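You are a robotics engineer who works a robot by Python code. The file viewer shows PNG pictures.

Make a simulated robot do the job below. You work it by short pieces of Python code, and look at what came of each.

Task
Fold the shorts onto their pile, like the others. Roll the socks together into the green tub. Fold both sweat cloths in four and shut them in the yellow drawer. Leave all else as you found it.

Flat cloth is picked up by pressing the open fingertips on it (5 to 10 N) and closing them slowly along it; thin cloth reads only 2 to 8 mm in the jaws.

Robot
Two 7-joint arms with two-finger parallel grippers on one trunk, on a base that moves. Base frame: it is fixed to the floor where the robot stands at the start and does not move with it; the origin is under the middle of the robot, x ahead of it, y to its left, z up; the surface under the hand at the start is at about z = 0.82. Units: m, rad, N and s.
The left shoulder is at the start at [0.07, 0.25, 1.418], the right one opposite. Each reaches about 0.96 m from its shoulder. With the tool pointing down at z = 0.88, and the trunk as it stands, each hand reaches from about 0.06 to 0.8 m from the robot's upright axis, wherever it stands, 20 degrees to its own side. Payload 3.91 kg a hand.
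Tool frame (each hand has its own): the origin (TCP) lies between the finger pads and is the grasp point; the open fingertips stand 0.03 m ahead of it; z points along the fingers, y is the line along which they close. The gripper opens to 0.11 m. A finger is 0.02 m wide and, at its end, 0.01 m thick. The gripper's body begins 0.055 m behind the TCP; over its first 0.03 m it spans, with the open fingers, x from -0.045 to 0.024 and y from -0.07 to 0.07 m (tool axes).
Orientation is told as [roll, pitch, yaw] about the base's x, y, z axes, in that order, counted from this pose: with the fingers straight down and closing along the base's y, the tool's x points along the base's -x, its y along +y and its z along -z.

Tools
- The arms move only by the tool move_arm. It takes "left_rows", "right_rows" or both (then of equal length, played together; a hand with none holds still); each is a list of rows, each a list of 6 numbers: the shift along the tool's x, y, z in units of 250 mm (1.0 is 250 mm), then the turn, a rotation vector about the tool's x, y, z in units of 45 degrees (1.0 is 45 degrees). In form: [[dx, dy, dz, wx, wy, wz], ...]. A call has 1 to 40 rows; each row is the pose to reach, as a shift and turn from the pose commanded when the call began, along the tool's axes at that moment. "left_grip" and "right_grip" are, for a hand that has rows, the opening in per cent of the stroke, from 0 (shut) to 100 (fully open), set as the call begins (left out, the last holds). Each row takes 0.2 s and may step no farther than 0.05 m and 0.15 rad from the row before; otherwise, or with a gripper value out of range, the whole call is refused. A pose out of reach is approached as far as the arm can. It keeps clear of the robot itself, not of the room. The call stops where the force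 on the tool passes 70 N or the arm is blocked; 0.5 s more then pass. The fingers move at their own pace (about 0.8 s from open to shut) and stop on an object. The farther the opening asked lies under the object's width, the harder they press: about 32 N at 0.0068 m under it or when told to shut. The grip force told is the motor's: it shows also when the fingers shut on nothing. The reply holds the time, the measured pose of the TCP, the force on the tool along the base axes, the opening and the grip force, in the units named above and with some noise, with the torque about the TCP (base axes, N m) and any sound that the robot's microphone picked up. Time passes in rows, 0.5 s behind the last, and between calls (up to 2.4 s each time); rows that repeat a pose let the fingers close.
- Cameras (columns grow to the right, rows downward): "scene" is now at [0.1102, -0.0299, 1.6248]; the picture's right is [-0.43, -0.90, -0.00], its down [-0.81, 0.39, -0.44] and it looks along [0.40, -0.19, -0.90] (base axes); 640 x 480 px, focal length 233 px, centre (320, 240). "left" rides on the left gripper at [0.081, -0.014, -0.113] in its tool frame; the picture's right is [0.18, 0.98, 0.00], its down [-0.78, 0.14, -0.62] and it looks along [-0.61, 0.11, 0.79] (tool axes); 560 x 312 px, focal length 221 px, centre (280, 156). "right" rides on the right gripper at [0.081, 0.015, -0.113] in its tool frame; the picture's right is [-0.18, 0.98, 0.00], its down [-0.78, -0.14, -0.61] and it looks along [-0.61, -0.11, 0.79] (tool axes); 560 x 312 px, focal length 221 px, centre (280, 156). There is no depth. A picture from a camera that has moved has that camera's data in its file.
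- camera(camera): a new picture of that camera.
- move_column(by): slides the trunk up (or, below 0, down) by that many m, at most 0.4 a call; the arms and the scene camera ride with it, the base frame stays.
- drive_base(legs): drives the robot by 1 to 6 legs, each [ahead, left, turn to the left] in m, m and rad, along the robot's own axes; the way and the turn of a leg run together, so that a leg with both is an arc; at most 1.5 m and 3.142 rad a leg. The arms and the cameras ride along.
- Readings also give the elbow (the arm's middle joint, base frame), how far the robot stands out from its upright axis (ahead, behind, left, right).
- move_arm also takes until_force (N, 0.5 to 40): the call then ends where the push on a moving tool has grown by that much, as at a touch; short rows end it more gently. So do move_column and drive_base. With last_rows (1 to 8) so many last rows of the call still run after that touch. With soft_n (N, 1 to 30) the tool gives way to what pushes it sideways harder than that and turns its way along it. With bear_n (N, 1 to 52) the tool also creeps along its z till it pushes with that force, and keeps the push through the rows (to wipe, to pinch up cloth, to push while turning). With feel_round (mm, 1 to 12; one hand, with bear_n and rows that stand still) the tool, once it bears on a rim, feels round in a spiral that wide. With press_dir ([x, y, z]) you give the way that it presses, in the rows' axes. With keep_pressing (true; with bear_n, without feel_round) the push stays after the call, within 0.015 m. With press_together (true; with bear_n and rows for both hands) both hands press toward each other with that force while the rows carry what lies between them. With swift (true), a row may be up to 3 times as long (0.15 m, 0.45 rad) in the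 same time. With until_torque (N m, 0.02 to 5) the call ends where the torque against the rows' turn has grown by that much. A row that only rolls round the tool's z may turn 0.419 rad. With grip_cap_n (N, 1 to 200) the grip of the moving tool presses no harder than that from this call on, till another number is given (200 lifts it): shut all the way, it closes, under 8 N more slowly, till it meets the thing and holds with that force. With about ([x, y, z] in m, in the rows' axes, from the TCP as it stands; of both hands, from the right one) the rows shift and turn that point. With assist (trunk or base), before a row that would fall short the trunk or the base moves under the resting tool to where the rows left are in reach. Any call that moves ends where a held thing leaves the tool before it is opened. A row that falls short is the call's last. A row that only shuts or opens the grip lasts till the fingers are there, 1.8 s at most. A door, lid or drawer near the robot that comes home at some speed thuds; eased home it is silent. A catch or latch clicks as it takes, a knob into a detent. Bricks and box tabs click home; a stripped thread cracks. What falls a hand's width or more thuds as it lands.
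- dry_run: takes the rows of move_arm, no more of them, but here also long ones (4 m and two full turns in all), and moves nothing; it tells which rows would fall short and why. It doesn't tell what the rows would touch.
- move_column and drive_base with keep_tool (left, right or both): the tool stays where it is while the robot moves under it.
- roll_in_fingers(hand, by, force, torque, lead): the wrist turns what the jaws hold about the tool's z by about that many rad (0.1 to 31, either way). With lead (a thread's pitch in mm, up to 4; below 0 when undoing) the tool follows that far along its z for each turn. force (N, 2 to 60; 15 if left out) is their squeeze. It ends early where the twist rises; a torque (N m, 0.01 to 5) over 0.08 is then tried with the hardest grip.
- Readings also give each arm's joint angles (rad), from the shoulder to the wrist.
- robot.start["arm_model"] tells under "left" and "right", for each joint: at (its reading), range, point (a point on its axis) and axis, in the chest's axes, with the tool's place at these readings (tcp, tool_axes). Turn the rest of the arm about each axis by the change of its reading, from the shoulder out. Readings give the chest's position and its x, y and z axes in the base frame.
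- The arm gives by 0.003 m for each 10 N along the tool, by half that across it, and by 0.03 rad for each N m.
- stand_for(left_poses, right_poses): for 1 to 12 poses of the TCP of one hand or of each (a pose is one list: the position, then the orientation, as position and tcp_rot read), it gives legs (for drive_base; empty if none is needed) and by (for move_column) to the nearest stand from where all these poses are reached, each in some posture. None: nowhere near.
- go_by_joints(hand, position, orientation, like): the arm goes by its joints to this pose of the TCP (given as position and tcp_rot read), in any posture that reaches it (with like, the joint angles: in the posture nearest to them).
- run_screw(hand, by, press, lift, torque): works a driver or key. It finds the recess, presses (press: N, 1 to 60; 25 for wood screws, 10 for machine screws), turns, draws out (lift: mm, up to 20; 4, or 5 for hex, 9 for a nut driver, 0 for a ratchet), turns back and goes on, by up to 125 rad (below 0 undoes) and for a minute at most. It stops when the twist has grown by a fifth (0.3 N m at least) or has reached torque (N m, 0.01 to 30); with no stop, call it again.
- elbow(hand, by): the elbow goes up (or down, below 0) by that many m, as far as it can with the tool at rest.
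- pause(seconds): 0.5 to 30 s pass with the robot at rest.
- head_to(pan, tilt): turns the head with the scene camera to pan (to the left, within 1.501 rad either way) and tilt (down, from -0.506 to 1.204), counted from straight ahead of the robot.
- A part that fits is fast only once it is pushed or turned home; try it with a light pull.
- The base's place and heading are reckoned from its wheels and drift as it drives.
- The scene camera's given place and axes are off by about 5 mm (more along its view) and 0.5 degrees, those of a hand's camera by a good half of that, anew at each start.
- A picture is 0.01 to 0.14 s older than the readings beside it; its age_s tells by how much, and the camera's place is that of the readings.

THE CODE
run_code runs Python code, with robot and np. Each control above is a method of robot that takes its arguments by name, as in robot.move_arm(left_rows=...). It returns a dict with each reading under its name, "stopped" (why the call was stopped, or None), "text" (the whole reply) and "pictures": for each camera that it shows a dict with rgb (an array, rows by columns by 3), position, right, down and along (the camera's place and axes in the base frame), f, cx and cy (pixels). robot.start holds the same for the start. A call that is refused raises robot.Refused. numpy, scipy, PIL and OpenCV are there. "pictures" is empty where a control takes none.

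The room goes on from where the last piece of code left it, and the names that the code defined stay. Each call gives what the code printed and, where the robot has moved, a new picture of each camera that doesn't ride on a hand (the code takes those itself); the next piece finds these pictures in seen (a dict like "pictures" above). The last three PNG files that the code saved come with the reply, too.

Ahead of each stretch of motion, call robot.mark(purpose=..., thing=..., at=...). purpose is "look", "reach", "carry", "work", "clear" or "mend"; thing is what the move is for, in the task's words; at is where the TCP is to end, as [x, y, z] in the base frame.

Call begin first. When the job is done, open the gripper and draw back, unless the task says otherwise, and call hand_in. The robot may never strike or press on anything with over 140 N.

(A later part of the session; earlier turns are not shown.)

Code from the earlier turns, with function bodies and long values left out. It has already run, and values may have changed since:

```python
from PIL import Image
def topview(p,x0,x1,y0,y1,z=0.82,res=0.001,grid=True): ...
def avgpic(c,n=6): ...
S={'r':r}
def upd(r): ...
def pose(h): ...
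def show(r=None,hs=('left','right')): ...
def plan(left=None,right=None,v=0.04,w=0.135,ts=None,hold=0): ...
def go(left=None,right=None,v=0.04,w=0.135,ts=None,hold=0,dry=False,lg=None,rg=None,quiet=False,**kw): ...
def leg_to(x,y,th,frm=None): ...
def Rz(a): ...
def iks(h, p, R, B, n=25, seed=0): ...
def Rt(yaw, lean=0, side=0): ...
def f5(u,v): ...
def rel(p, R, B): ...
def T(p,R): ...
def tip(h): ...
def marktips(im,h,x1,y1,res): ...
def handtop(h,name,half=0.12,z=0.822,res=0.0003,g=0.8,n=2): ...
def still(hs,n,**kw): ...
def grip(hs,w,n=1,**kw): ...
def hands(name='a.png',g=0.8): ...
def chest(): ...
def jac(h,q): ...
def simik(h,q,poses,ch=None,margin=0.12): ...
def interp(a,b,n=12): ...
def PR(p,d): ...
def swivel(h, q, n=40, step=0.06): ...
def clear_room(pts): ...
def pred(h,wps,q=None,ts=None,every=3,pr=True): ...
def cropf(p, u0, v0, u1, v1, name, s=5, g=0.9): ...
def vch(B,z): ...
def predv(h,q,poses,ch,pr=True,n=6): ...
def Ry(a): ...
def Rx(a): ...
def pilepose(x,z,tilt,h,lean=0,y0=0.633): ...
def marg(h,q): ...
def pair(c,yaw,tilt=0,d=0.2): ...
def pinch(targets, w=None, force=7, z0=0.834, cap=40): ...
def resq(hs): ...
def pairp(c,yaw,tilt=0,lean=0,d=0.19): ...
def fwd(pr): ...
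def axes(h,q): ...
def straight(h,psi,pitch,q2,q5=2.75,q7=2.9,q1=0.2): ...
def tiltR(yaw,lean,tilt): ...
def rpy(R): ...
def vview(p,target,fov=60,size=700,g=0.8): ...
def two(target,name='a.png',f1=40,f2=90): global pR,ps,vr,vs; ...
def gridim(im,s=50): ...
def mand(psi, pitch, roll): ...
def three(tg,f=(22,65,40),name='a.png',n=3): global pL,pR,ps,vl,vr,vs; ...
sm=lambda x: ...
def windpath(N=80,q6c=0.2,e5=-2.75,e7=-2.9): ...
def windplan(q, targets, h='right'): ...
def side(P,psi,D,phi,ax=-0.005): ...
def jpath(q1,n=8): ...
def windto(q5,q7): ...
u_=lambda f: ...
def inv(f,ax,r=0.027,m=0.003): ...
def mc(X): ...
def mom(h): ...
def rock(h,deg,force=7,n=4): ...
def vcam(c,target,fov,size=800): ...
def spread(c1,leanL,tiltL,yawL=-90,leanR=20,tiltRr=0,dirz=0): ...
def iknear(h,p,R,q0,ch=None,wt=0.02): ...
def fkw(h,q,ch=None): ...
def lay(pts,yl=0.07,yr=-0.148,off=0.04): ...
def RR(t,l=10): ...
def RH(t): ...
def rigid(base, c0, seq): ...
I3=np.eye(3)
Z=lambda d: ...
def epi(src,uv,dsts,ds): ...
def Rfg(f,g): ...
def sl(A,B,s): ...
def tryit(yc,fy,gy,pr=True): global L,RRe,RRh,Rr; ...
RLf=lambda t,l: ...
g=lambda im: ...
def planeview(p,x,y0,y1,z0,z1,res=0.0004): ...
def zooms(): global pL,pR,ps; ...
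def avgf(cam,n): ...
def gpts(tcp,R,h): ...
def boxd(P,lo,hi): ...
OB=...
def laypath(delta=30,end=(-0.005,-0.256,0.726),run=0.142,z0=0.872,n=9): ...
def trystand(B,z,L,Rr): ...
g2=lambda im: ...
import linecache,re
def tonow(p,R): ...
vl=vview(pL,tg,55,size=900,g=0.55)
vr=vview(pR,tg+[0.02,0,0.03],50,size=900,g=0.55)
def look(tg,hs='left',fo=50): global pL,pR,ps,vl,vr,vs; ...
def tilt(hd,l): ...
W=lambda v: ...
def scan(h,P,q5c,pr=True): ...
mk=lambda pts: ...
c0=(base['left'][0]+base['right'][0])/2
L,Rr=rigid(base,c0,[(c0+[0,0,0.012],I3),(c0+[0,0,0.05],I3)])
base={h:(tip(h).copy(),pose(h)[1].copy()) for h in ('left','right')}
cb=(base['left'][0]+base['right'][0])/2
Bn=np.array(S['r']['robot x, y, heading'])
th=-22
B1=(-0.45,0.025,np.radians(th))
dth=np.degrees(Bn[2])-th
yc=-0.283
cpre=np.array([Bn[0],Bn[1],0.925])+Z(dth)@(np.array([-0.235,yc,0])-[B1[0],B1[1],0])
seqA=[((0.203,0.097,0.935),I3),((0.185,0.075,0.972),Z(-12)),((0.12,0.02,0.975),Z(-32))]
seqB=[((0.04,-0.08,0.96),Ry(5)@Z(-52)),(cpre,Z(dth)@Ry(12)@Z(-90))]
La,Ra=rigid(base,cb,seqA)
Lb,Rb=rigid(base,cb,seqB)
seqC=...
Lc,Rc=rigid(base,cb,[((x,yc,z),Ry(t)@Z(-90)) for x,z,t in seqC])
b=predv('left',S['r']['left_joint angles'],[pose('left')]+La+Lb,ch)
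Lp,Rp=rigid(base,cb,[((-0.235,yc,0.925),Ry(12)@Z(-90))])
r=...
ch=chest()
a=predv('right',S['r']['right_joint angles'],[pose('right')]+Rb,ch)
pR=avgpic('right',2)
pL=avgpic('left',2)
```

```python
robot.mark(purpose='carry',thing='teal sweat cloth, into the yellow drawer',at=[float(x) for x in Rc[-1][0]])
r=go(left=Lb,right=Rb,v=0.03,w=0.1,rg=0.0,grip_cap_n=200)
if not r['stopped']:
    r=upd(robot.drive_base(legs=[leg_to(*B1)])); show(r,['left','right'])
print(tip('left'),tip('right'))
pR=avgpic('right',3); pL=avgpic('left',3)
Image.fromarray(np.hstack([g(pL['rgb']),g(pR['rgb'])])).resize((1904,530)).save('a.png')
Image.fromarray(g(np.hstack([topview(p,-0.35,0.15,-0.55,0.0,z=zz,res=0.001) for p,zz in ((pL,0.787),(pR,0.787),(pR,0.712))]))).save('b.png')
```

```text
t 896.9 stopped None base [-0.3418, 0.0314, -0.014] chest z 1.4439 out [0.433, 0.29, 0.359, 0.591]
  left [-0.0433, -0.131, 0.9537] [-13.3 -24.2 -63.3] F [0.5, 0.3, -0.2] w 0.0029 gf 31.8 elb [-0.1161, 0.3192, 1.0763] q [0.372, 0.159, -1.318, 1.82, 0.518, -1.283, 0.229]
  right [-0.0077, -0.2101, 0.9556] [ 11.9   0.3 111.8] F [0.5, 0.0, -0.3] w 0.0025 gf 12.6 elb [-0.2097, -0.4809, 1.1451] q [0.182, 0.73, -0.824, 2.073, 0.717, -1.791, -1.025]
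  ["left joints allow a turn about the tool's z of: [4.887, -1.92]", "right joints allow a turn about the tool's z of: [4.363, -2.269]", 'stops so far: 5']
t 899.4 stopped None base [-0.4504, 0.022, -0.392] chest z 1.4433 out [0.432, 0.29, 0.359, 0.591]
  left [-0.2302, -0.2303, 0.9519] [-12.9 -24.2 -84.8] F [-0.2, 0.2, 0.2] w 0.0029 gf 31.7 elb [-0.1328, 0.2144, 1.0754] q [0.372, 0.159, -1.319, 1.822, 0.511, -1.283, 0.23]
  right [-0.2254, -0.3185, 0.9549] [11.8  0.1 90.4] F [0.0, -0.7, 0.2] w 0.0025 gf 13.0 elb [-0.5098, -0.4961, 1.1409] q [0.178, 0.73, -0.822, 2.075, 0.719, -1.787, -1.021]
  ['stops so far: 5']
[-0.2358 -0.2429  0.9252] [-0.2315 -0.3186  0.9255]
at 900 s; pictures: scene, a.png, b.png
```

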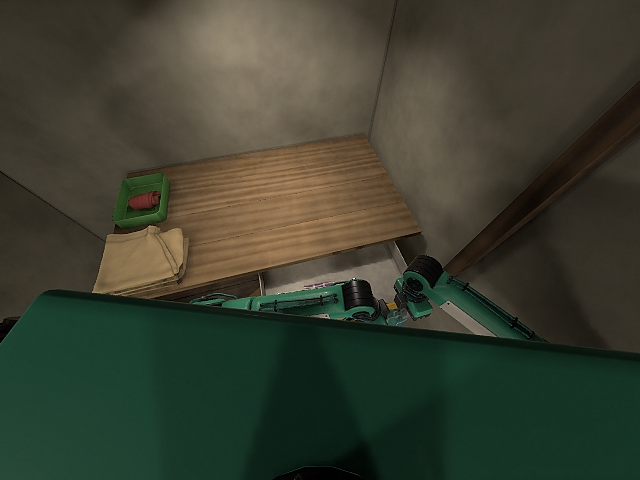

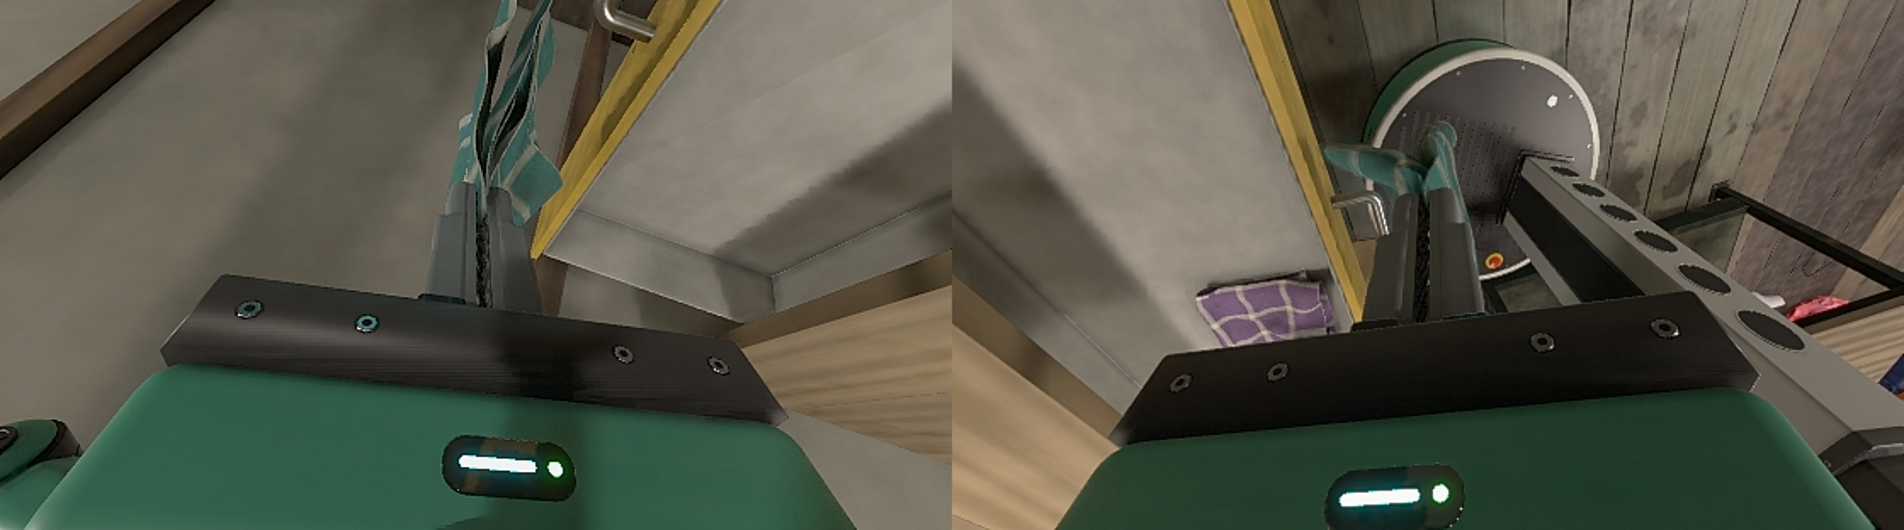

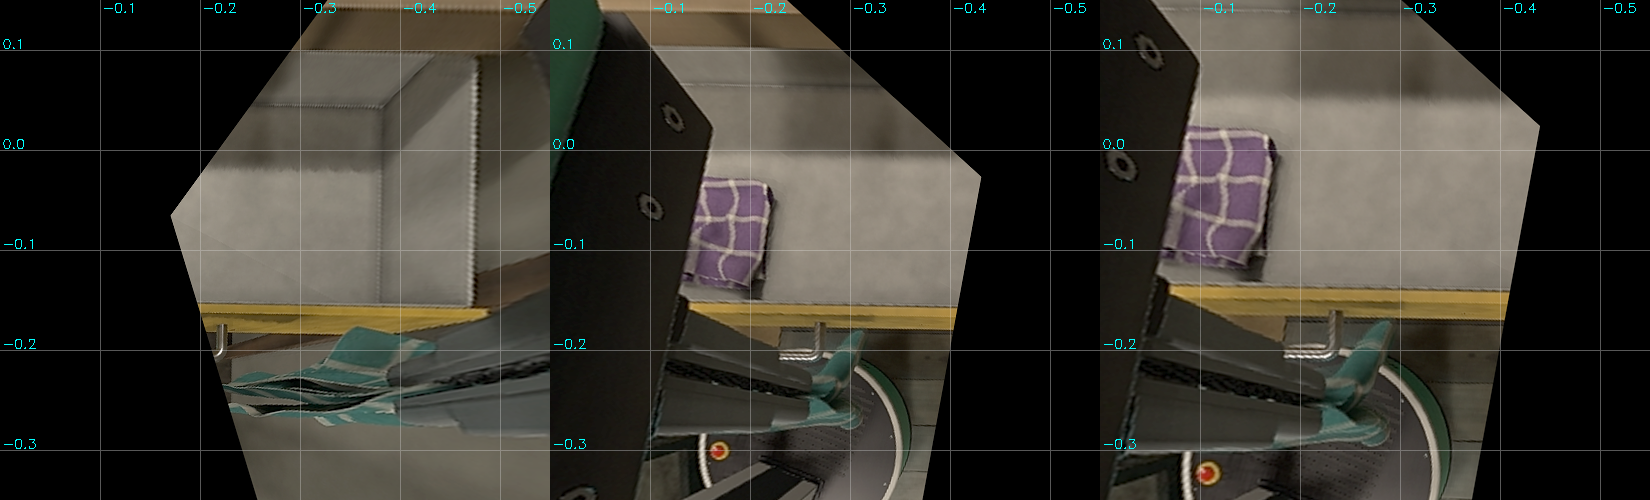

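```python
base={h:(tip(h).copy(),pose(h)[1].copy()) for h in ('left','right')}; cb=(base['left'][0]+base['right'][0])/2
Mx=Z(-1.5)@Ry(-12); base={h:(cb+Mx@(b[0]-cb),Mx@b[1]) for h,b in base.items()}
print(base['left'][0]-base['right'][0],rpy(base['right'][1]))
seqC=[(-0.252,-0.292,0.90,16),(-0.256,-0.303,0.862,20),(-0.20,-0.284,0.836,17),(-0.145,-0.277,0.815,15),(-0.10,-0.277,0.79,15),(-0.06,-0.277,0.765,12),(-0.03,-0.277,0.742,5),(-0.003,-0.277,0.724,-2)]
Lc,Rc=rigid(base,cb,[((x,y,z),Ry(t)) for x,y,z,t in seqC])
a=pred('right',Rc,every=8); gp=min(clear_room(x[1]) for x in a); print(gp)
print([round(min(boxd(gpts(*w,h),*OB[k]) for w in wp for k in OB),3) for h,wp in (('left',Lc),('right',Rc))])
d=go(left=Lc,right=Rc,dry=True)
if gp>0.035 and 'every row' in d['text']:
    robot.mark(purpose='carry',thing='teal sweat cloth, lay flat in the yellow drawer',at=[float(x) for x in Rc[-1][0]])
    r=go(left=Lc,right=Rc,v=0.018)
    three(np.array([-0.055,-0.277,0.71]),(22,75,60))
    a_=topview(pL,-0.17,0.05,-0.38,-0.15,z=0.710,res=0.0003); b_=topview(pR,-0.17,0.05,-0.38,-0.15,z=0.710,res=0.0003)
    Image.fromarray(np.hstack([g(a_),g(b_)])).save('b.png')
```

```text
[-0.0021  0.0758 -0.0012] [-0.0034  0.0023  1.5505]
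   right [-0.237 -0.325  0.942] q [ 0.16  0.74 -0.82  2.04  0.73 -1.78 -1.03] elb [-0.52 -0.5   1.15] gap 0.057 err 0.000 0.000
   right [-0.049 -0.315  0.792] q [ 0.45  0.31 -0.92  1.18  0.61 -1.47 -1.29] elb [-0.35 -0.4   1.1 ] gap 0.156 err 0.000 0.000
   right [-0.003 -0.315  0.755] q [ 0.45  0.25 -0.92  1.04  0.53 -1.16 -1.32] elb [-0.34 -0.38  1.1 ] gap 0.175 err 0.000 0.000
0.05671602083149692
[np.float64(0.032), np.float64(0.031)]
12 rows: every row is in reach
t 905.9 stopped None base [-0.4502, 0.022, -0.392] chest z 1.4451 out [0.599, 0.29, 0.353, 0.426]
  left [-0.004, -0.2279, 0.7505] [  2.5 -24.8 -92.7] F [-0.3, 0.2, -0.3] w 0.0029 gf 32.2 elb [-0.0932, 0.1686, 1.0973] q [0.503, 0.096, -1.257, 0.99, 0.672, -0.71, -0.335]
  right [-0.0009, -0.3148, 0.755] [-2.4 -0.1 88.9] F [0.0, -0.5, 0.2] w 0.0025 gf 12.4 elb [-0.3437, -0.3809, 1.0973] q [0.45, 0.26, -0.932, 1.054, 0.538, -1.154, -1.304]
  ["left joints allow a turn about the tool's z of: [2.967, -2.443]", "right joints allow a turn about the tool's z of: [3.491, -1.92]", 'stops so far: 5']
at 906 s; pictures: scene, a.png, b.png
```

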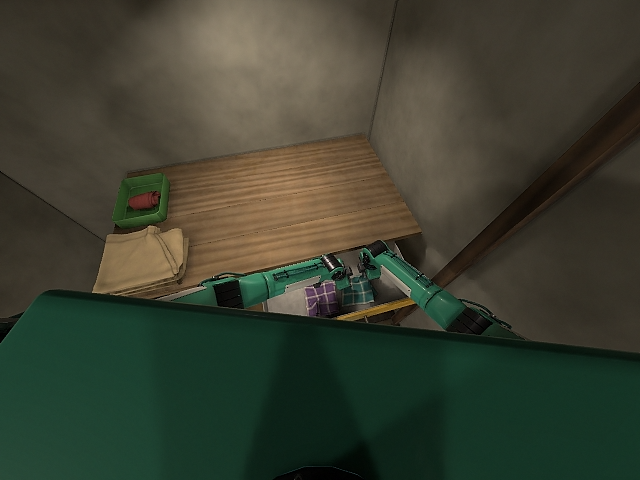

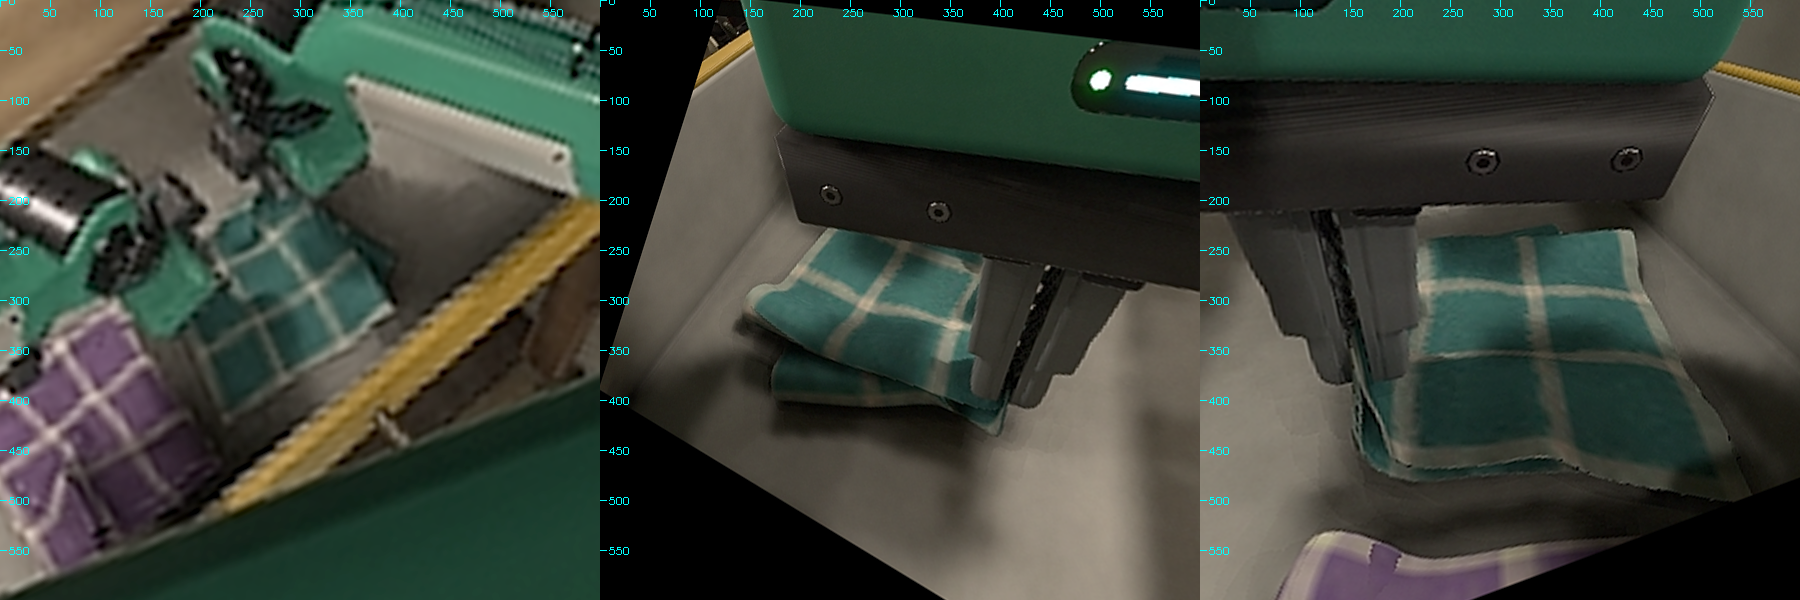

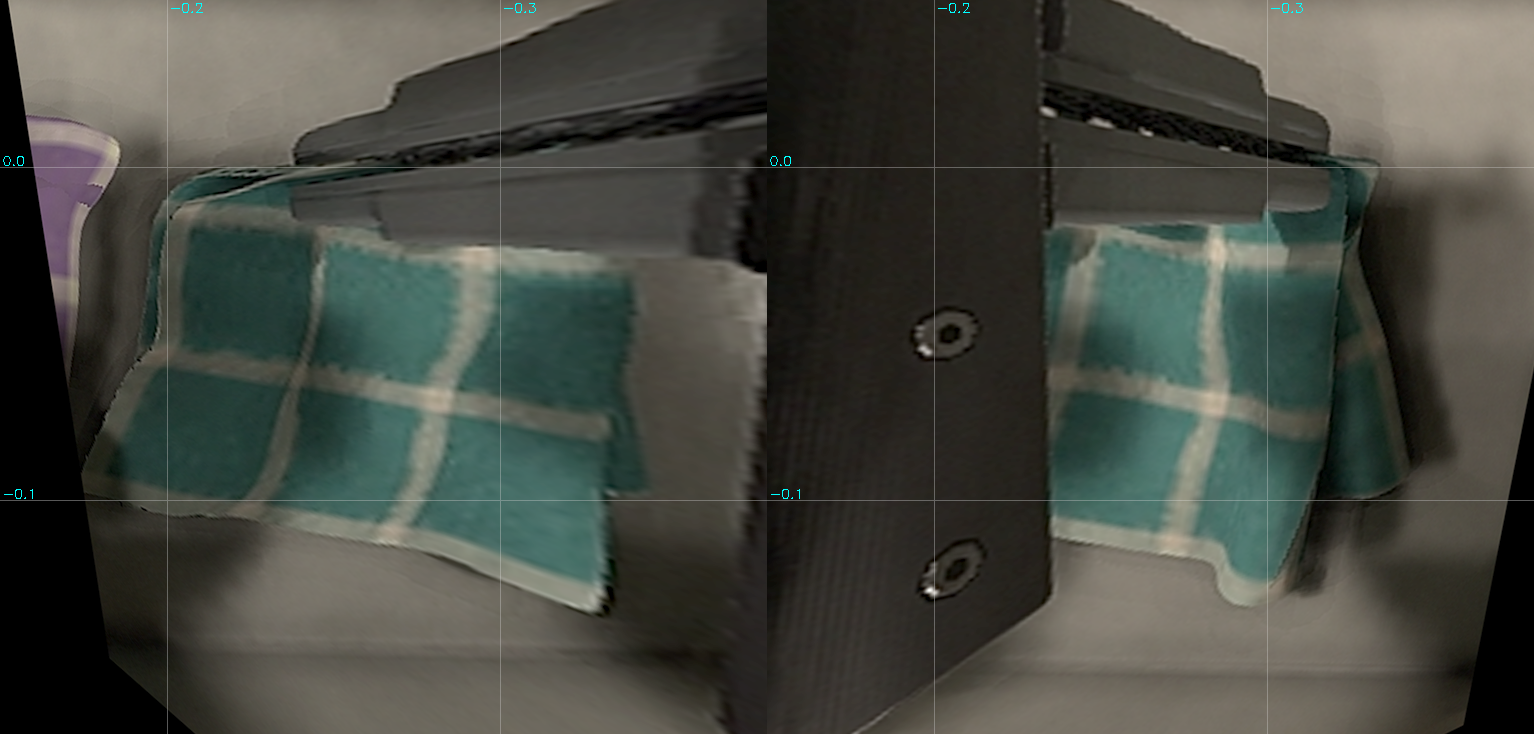

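```python
yc=-0.284
seqU=[(-0.03,-0.278,0.79,2),(-0.09,-0.28,0.87,6),(-0.18,-0.284,0.912,12),(-0.245,-0.288,0.90,16),(-0.256,-0.288,0.866,20)]
Lu,Ru=rigid(base,cb,[((x,y,z),Ry(t)) for x,y,z,t in seqU])
a=pred('right',Ru,every=30); gp=min(clear_room(x[1]) for x in a); print(gp)
if gp>0.045:
    robot.mark(purpose='mend',thing='teal sweat cloth, halves 3 cm apart',at=[float(x) for x in Ru[-1][0]])
    r=go(left=Lu,right=Ru,v=0.03,hold=1)
pR=avgpic('right',2); pL=avgpic('left',2)
Image.fromarray(np.hstack([g(pL['rgb']),g(pR['rgb'])])).resize((1904,530)).save('a.png')
Image.fromarray(g(np.hstack([topview(p,-0.35,-0.1,-0.42,-0.15,z=zz,res=0.0004) for p,zz in ((pL,0.765),(pR,0.765))]))).save('b.png')
```

```text
right [-0.006 -0.315  0.771] q [ 0.45  0.29 -0.93  1.12  0.55 -1.21 -1.29] elb [-0.35 -0.39  1.1 ] gap 0.164 err 0.000 0.000
   right [-0.245 -0.326  0.894] q [ 0.17  0.7  -0.88  1.89  0.73 -1.75 -1.06] elb [-0.51 -0.49  1.14] gap 0.068 err 0.000 0.000
0.05842504803479949
t 909.6 stopped None base [-0.4502, 0.022, -0.392] chest z 1.4429 out [0.441, 0.29, 0.354, 0.58]
  left [-0.2482, -0.2349, 0.895] [-22.  -23.9 -82.3] F [-0.4, -0.4, -0.1] w 0.0029 gf 32.4 elb [-0.1569, 0.2166, 1.0673] q [0.316, 0.145, -1.302, 1.648, 0.648, -1.119, 0.098]
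  right [-0.2471, -0.3241, 0.897] [20.1  0.7 88.9] F [-0.8, 0.4, -0.5] w 0.0027 gf 13.4 elb [-0.5097, -0.4862, 1.1327] q [0.161, 0.693, -0.869, 1.906, 0.719, -1.773, -1.051]
  ["left joints allow a turn about the tool's z of: [4.887, -2.094]", "right joints allow a turn about the tool's z of: [4.538, -2.269]", 'stops so far: 5']
at 911 s; pictures: scene, a.png, b.png
```

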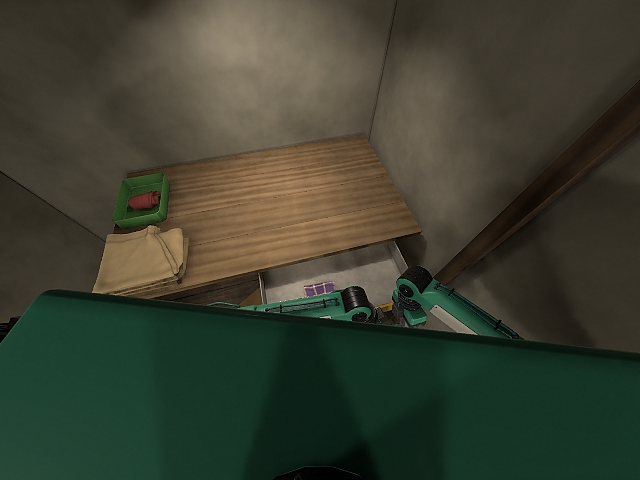

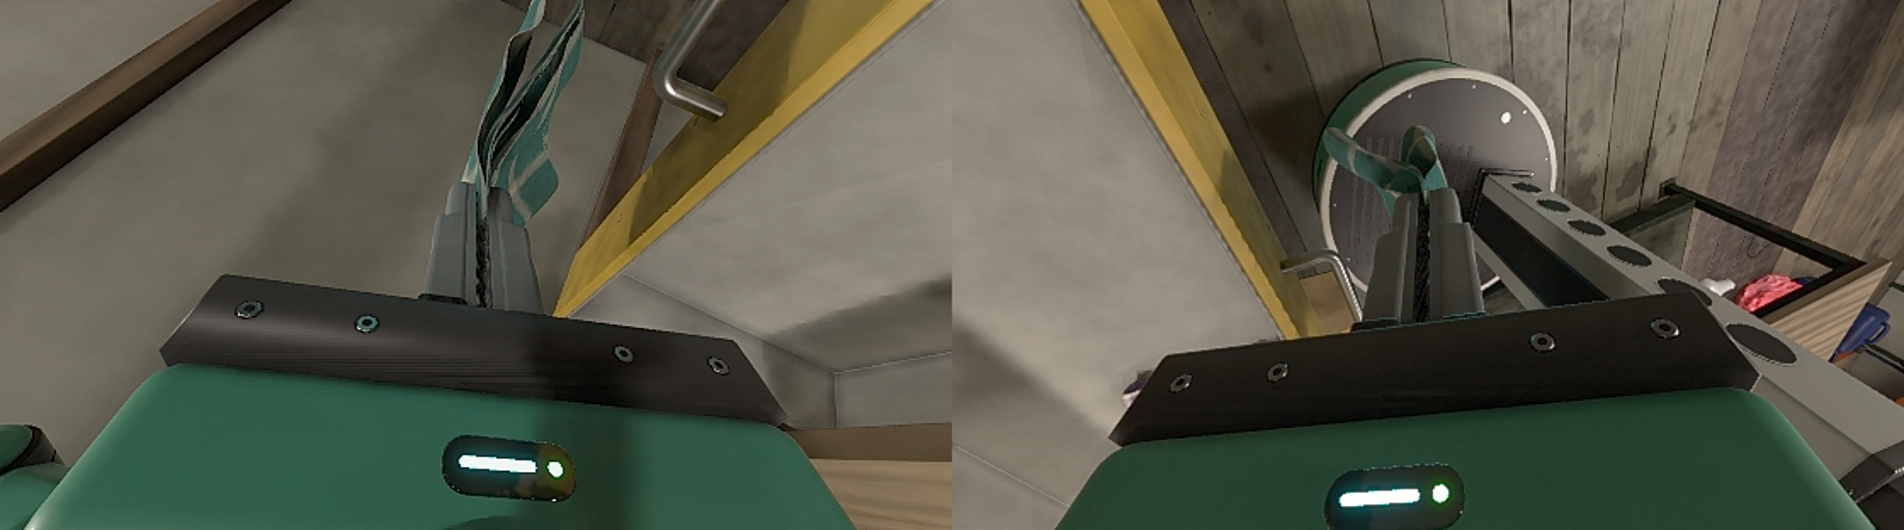

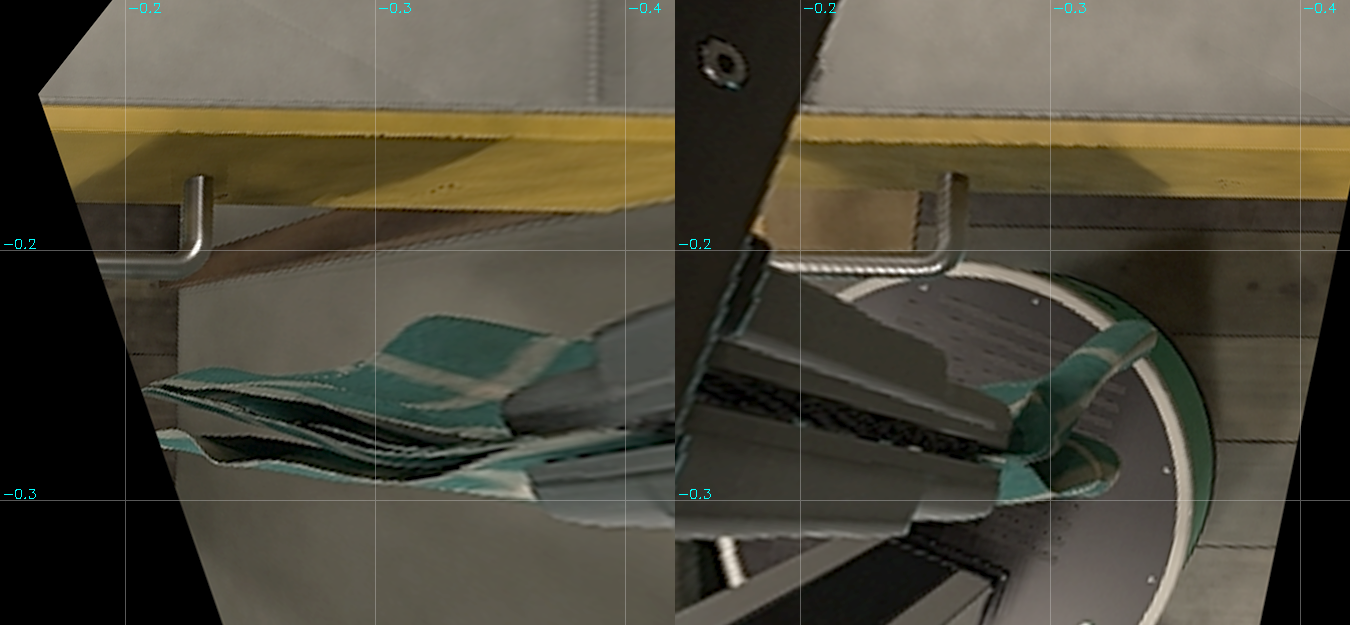

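```python
seqC=[(-0.225,-0.29,0.848,19),(-0.19,-0.297,0.833,17),(-0.145,-0.304,0.815,15),(-0.10,-0.306,0.79,15),(-0.06,-0.306,0.765,12),(-0.03,-0.306,0.742,5),(-0.003,-0.306,0.723,-2)]
Lc,Rc=rigid(base,cb,[((x,y,z),Ry(t)) for x,y,z,t in seqC])
a=pred('right',Rc,every=30); gp=min(clear_room(x[1]) for x in a); print(gp)
print([round(min(boxd(gpts(*w,h),*OB[k]) for w in wp for k in OB),3) for h,wp in (('left',Lc),('right',Rc))])
d=go(left=Lc,right=Rc,dry=True)
if gp>0.045 and 'every row' in d['text']:
    robot.mark(purpose='carry',thing='teal sweat cloth, lay flat in the yellow drawer',at=[float(x) for x in Rc[-1][0]])
    r=go(left=Lc,right=Rc,v=0.018)
    three(np.array([-0.055,-0.30,0.71]),(22,75,60))
    a_=topview(pL,-0.17,0.05,-0.41,-0.18,z=0.710,res=0.0003); b_=topview(pR,-0.17,0.05,-0.41,-0.18,z=0.710,res=0.0003)
    Image.fromarray(np.hstack([g(a_),g(b_)])).save('b.png')
```

```text
right [-0.231 -0.326  0.886] q [ 0.18  0.67 -0.87  1.85  0.71 -1.75 -1.08] elb [-0.5  -0.48  1.13] gap 0.074 err 0.000 0.000
   right [-0.003 -0.344  0.754] q [ 0.46  0.28 -0.9   1.02  0.56 -1.14 -1.36] elb [-0.34 -0.39  1.1 ] gap 0.161 err 0.000 0.000
0.07417144057944726
[np.float64(0.032), np.float64(0.031)]
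9 rows: every row is in reach
t 914.9 stopped None base [-0.4502, 0.022, -0.392] chest z 1.4448 out [0.611, 0.29, 0.319, 0.434]
  left [-0.0049, -0.2566, 0.7504] [  2.5 -24.6 -92.9] F [-1.1, -0.8, 0.4] w 0.0029 gf 32.3 elb [-0.1013, 0.136, 1.1041] q [0.531, 0.01, -1.26, 0.873, 0.691, -0.691, -0.365]
  right [-0.0008, -0.3456, 0.7517] [-2.2  0.  89. ] F [-0.5, 0.2, 1.0] w 0.0029 gf 13.2 elb [-0.3429, -0.3932, 1.1026] q [0.464, 0.281, -0.908, 1.014, 0.571, -1.136, -1.367]
  ["left joints allow a turn about the tool's z of: [3.316, -1.92]", "right joints allow a turn about the tool's z of: [3.84, -1.92]", 'stops so far: 5']
at 915 s; pictures: scene, a.png, b.png
```

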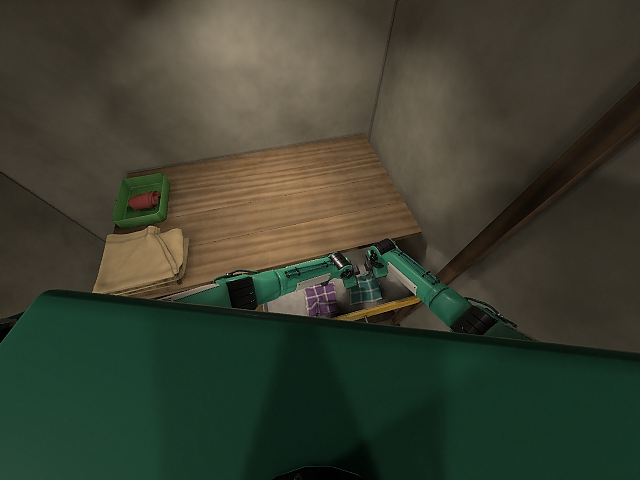

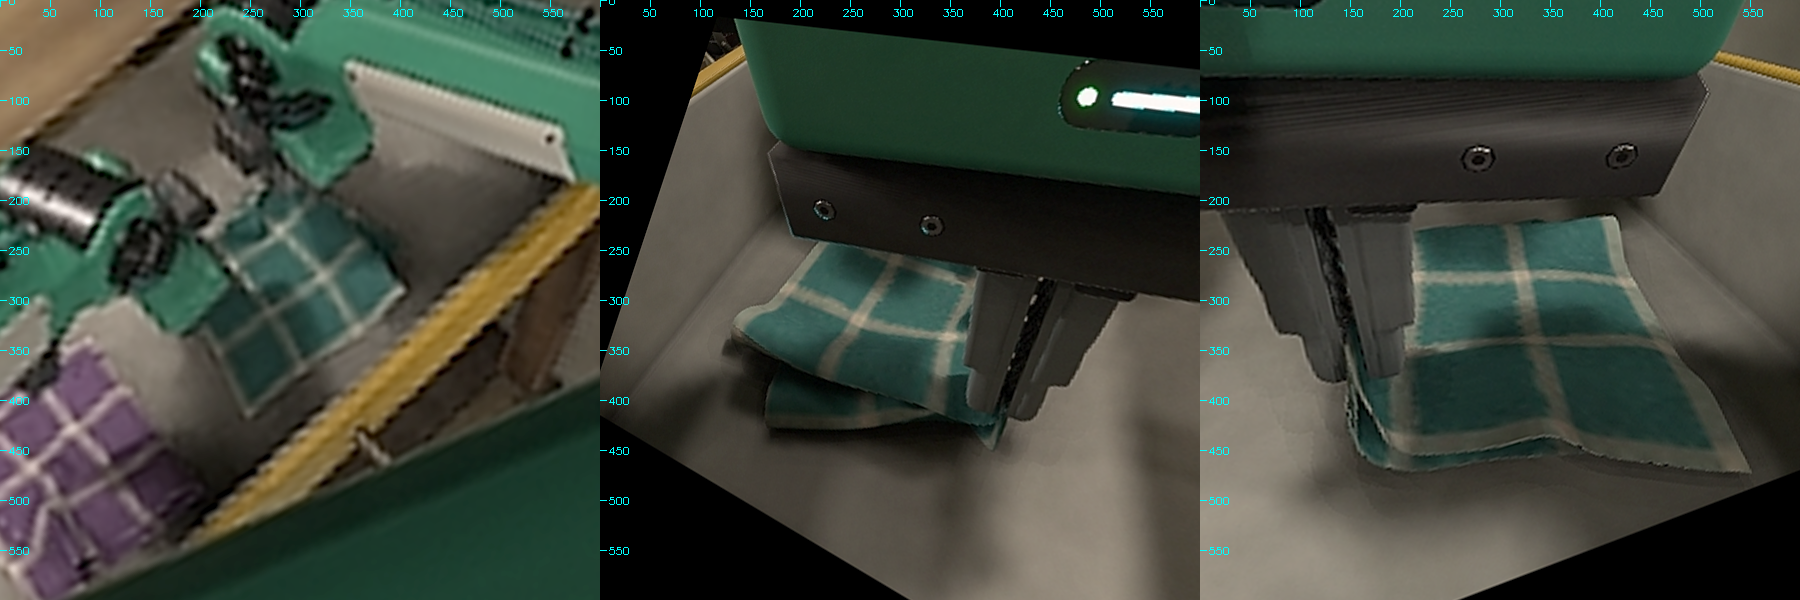

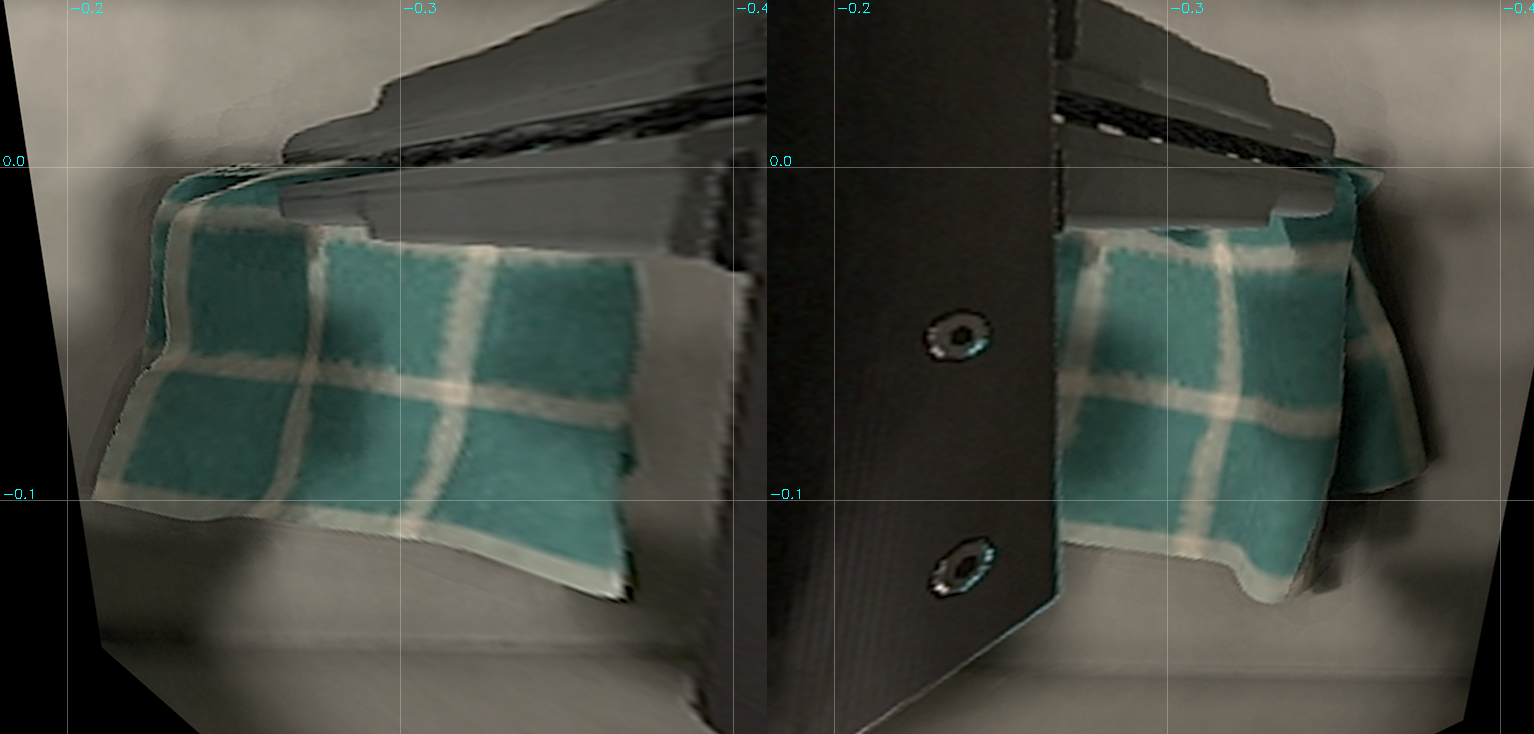

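```python
seqU=[((-0.025,-0.30,0.79),Ry(2)@Rx(4)),((-0.06,-0.29,0.85),Ry(2)@Rx(13)),((-0.085,-0.28,0.88),Rx(21))]
Lu,Ru=rigid(base,cb,seqU)
a=pred('right',Ru,every=30); b=pred('left',Lu,every=30); gp=min(clear_room(x[1]) for x in a); print(gp)
d=go(left=Lu,right=Ru,dry=True)
def zoomR(dz=0.02,fo=36):
    global pL,pR,vl,vr
    pR=avgpic('right',5); pL=avgpic('left',3)
    vr=vview(pR,tip('right')+[0,0,-dz],fo,size=800,g=0.5); vl=vview(pL,tip('left')+[0,0.01,-0.04],55,size=800,g=0.5)
    return np.hstack([gridim(vl['rgb']),gridim(vr['rgb'])])
if gp>0.045 and 'every row' in d['text']:
    robot.mark(purpose='mend',thing='teal sweat cloth, right pinch off the middle line',at=[float(x) for x in Ru[-1][0]])
    r=go(left=Lu,right=Ru,v=0.03,w=0.1,hold=1)
    Image.fromarray(zoomR()).save('a.png')
```

```text
right [-0.005 -0.344  0.771] q [ 0.46  0.31 -0.9   1.08  0.6  -1.19 -1.37] elb [-0.35 -0.4   1.1 ] gap 0.153 err 0.000 0.000
   right [-0.084 -0.326  0.895] q [ 0.29  0.56 -0.71  1.61  0.97 -1.41 -1.37] elb [-0.45 -0.46  1.12] gap 0.091 err 0.000 0.000
   left [-0.008 -0.255  0.767] q [ 0.54  0.03 -1.26  0.94  0.69 -0.76 -0.33] elb [-0.09  0.14  1.1 ] gap 0.401 err 0.000 0.000
   left [-0.086 -0.242  0.923] q [ 0.63  0.05 -1.32  1.46  0.62 -1.52  0.06] elb [-0.06  0.14  1.12] gap 0.350 err 0.000 0.000
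0.09059333583294239
7 rows: every row is in reach
t 917.3 stopped None base [-0.4502, 0.022, -0.392] chest z 1.4446 out [0.55, 0.29, 0.321, 0.539]
  left [-0.0838, -0.2448, 0.9188] [ -0.2  -3.7 -91.6] F [0.6, -0.6, 0.8] w 0.0029 gf 31.9 elb [-0.0635, 0.1415, 1.1245] q [0.634, 0.054, -1.326, 1.45, 0.621, -1.508, 0.059]
  right [-0.0856, -0.326, 0.8946] [  0.5 -20.9  88.6] F [-1.4, 0.0, -0.1] w 0.0026 gf 12.8 elb [-0.4489, -0.4633, 1.1155] q [0.283, 0.557, -0.7, 1.621, 0.96, -1.421, -1.363]
  ["left joints allow a turn about the tool's z of: [2.967, -2.094]", "right joints allow a turn about the tool's z of: [4.189, -1.745]", 'stops so far: 5']
at 917 s; pictures: scene, a.png
```

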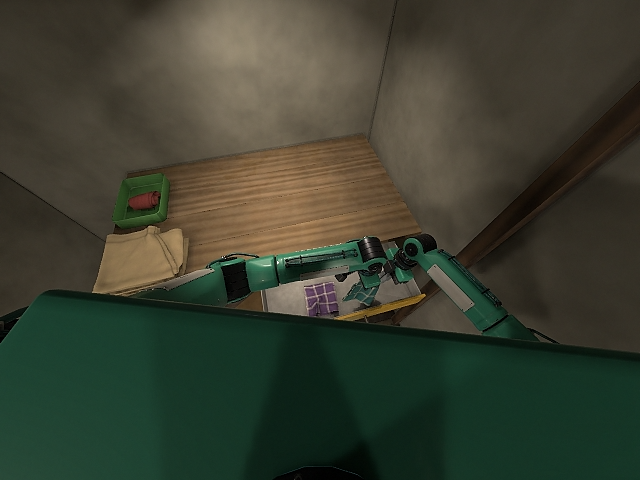

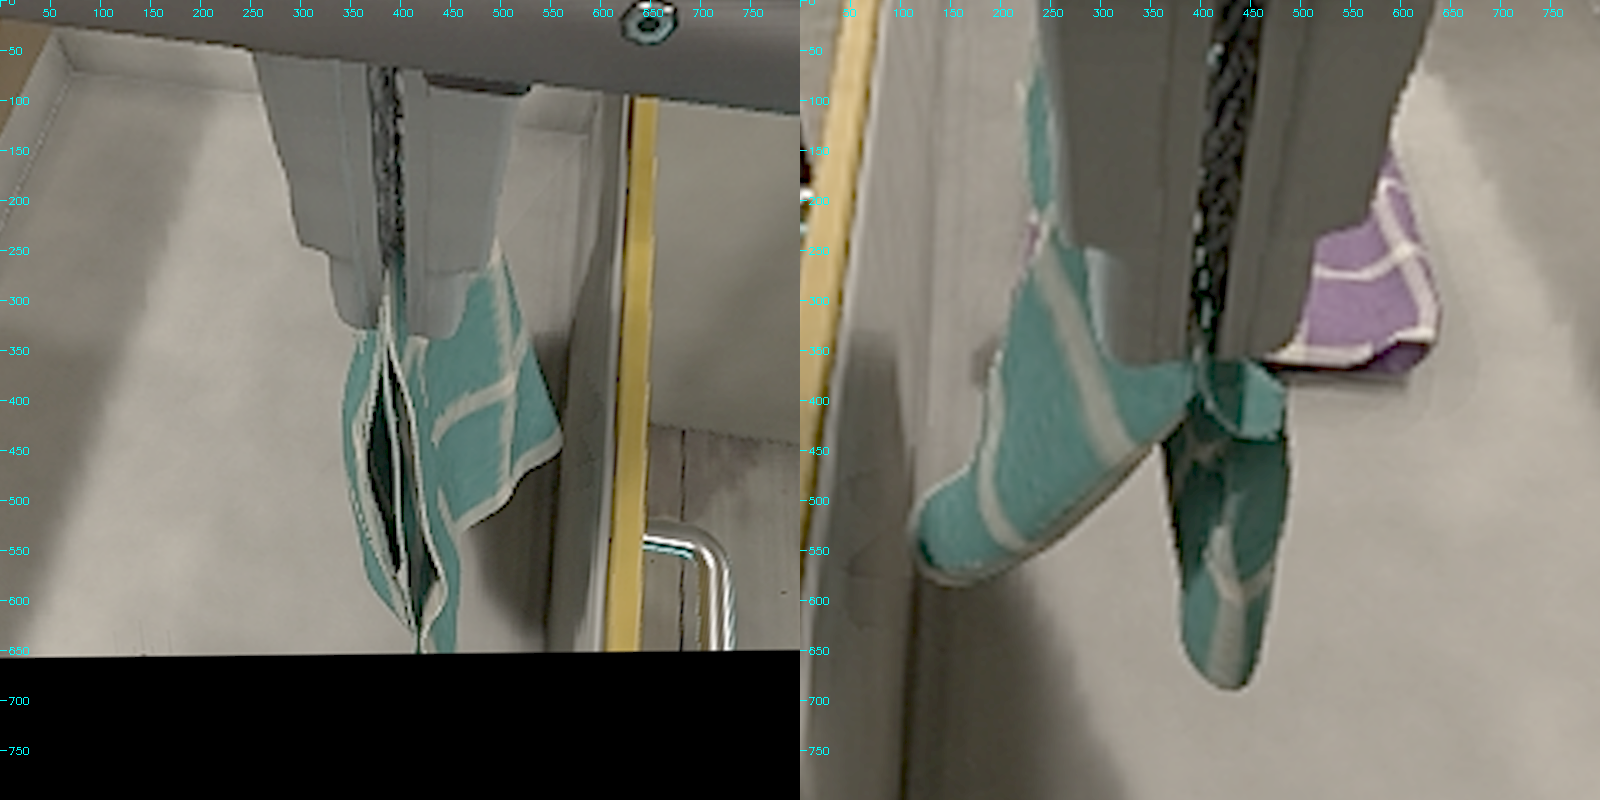

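```python
robot.mark(purpose='mend',thing='teal sweat cloth, right pinch off the middle line',at=[float(x) for x in pose('right')[0]])
r=grip(('right',),0.026,n=3,grip_cap_n=200); show(r,['left','right'])
_=avgpic('scene',3)
Image.fromarray(zoomR(0.025,42)).save('a.png')
Image.fromarray(gridim(vview(avgpic('scene',6),np.array([-0.085,-0.28,0.83]),16,size=800,g=0.6)['rgb'])).save('b.png')
```

```text
t 918.4 stopped None base [-0.4502, 0.022, -0.392] chest z 1.4446 out [0.55, 0.29, 0.321, 0.539]
  left [-0.0837, -0.2446, 0.9186] [ -0.2  -3.7 -91.6] F [-0.7, 0.3, -0.9] w 0.0029 gf 32.2 elb [-0.0635, 0.1415, 1.1245] q [0.634, 0.054, -1.326, 1.45, 0.621, -1.508, 0.059]
  right [-0.0856, -0.3258, 0.8946] [  0.5 -21.   88.6] F [-0.6, -0.2, -0.2] w 0.0256 gf 0.0 elb [-0.4489, -0.4633, 1.1155] q [0.283, 0.557, -0.7, 1.621, 0.962, -1.421, -1.363]
  ["right joints allow a turn about the tool's z of: [4.189, -1.745]", 'stops so far: 5']
at 919 s; pictures: scene, a.png, b.png
```

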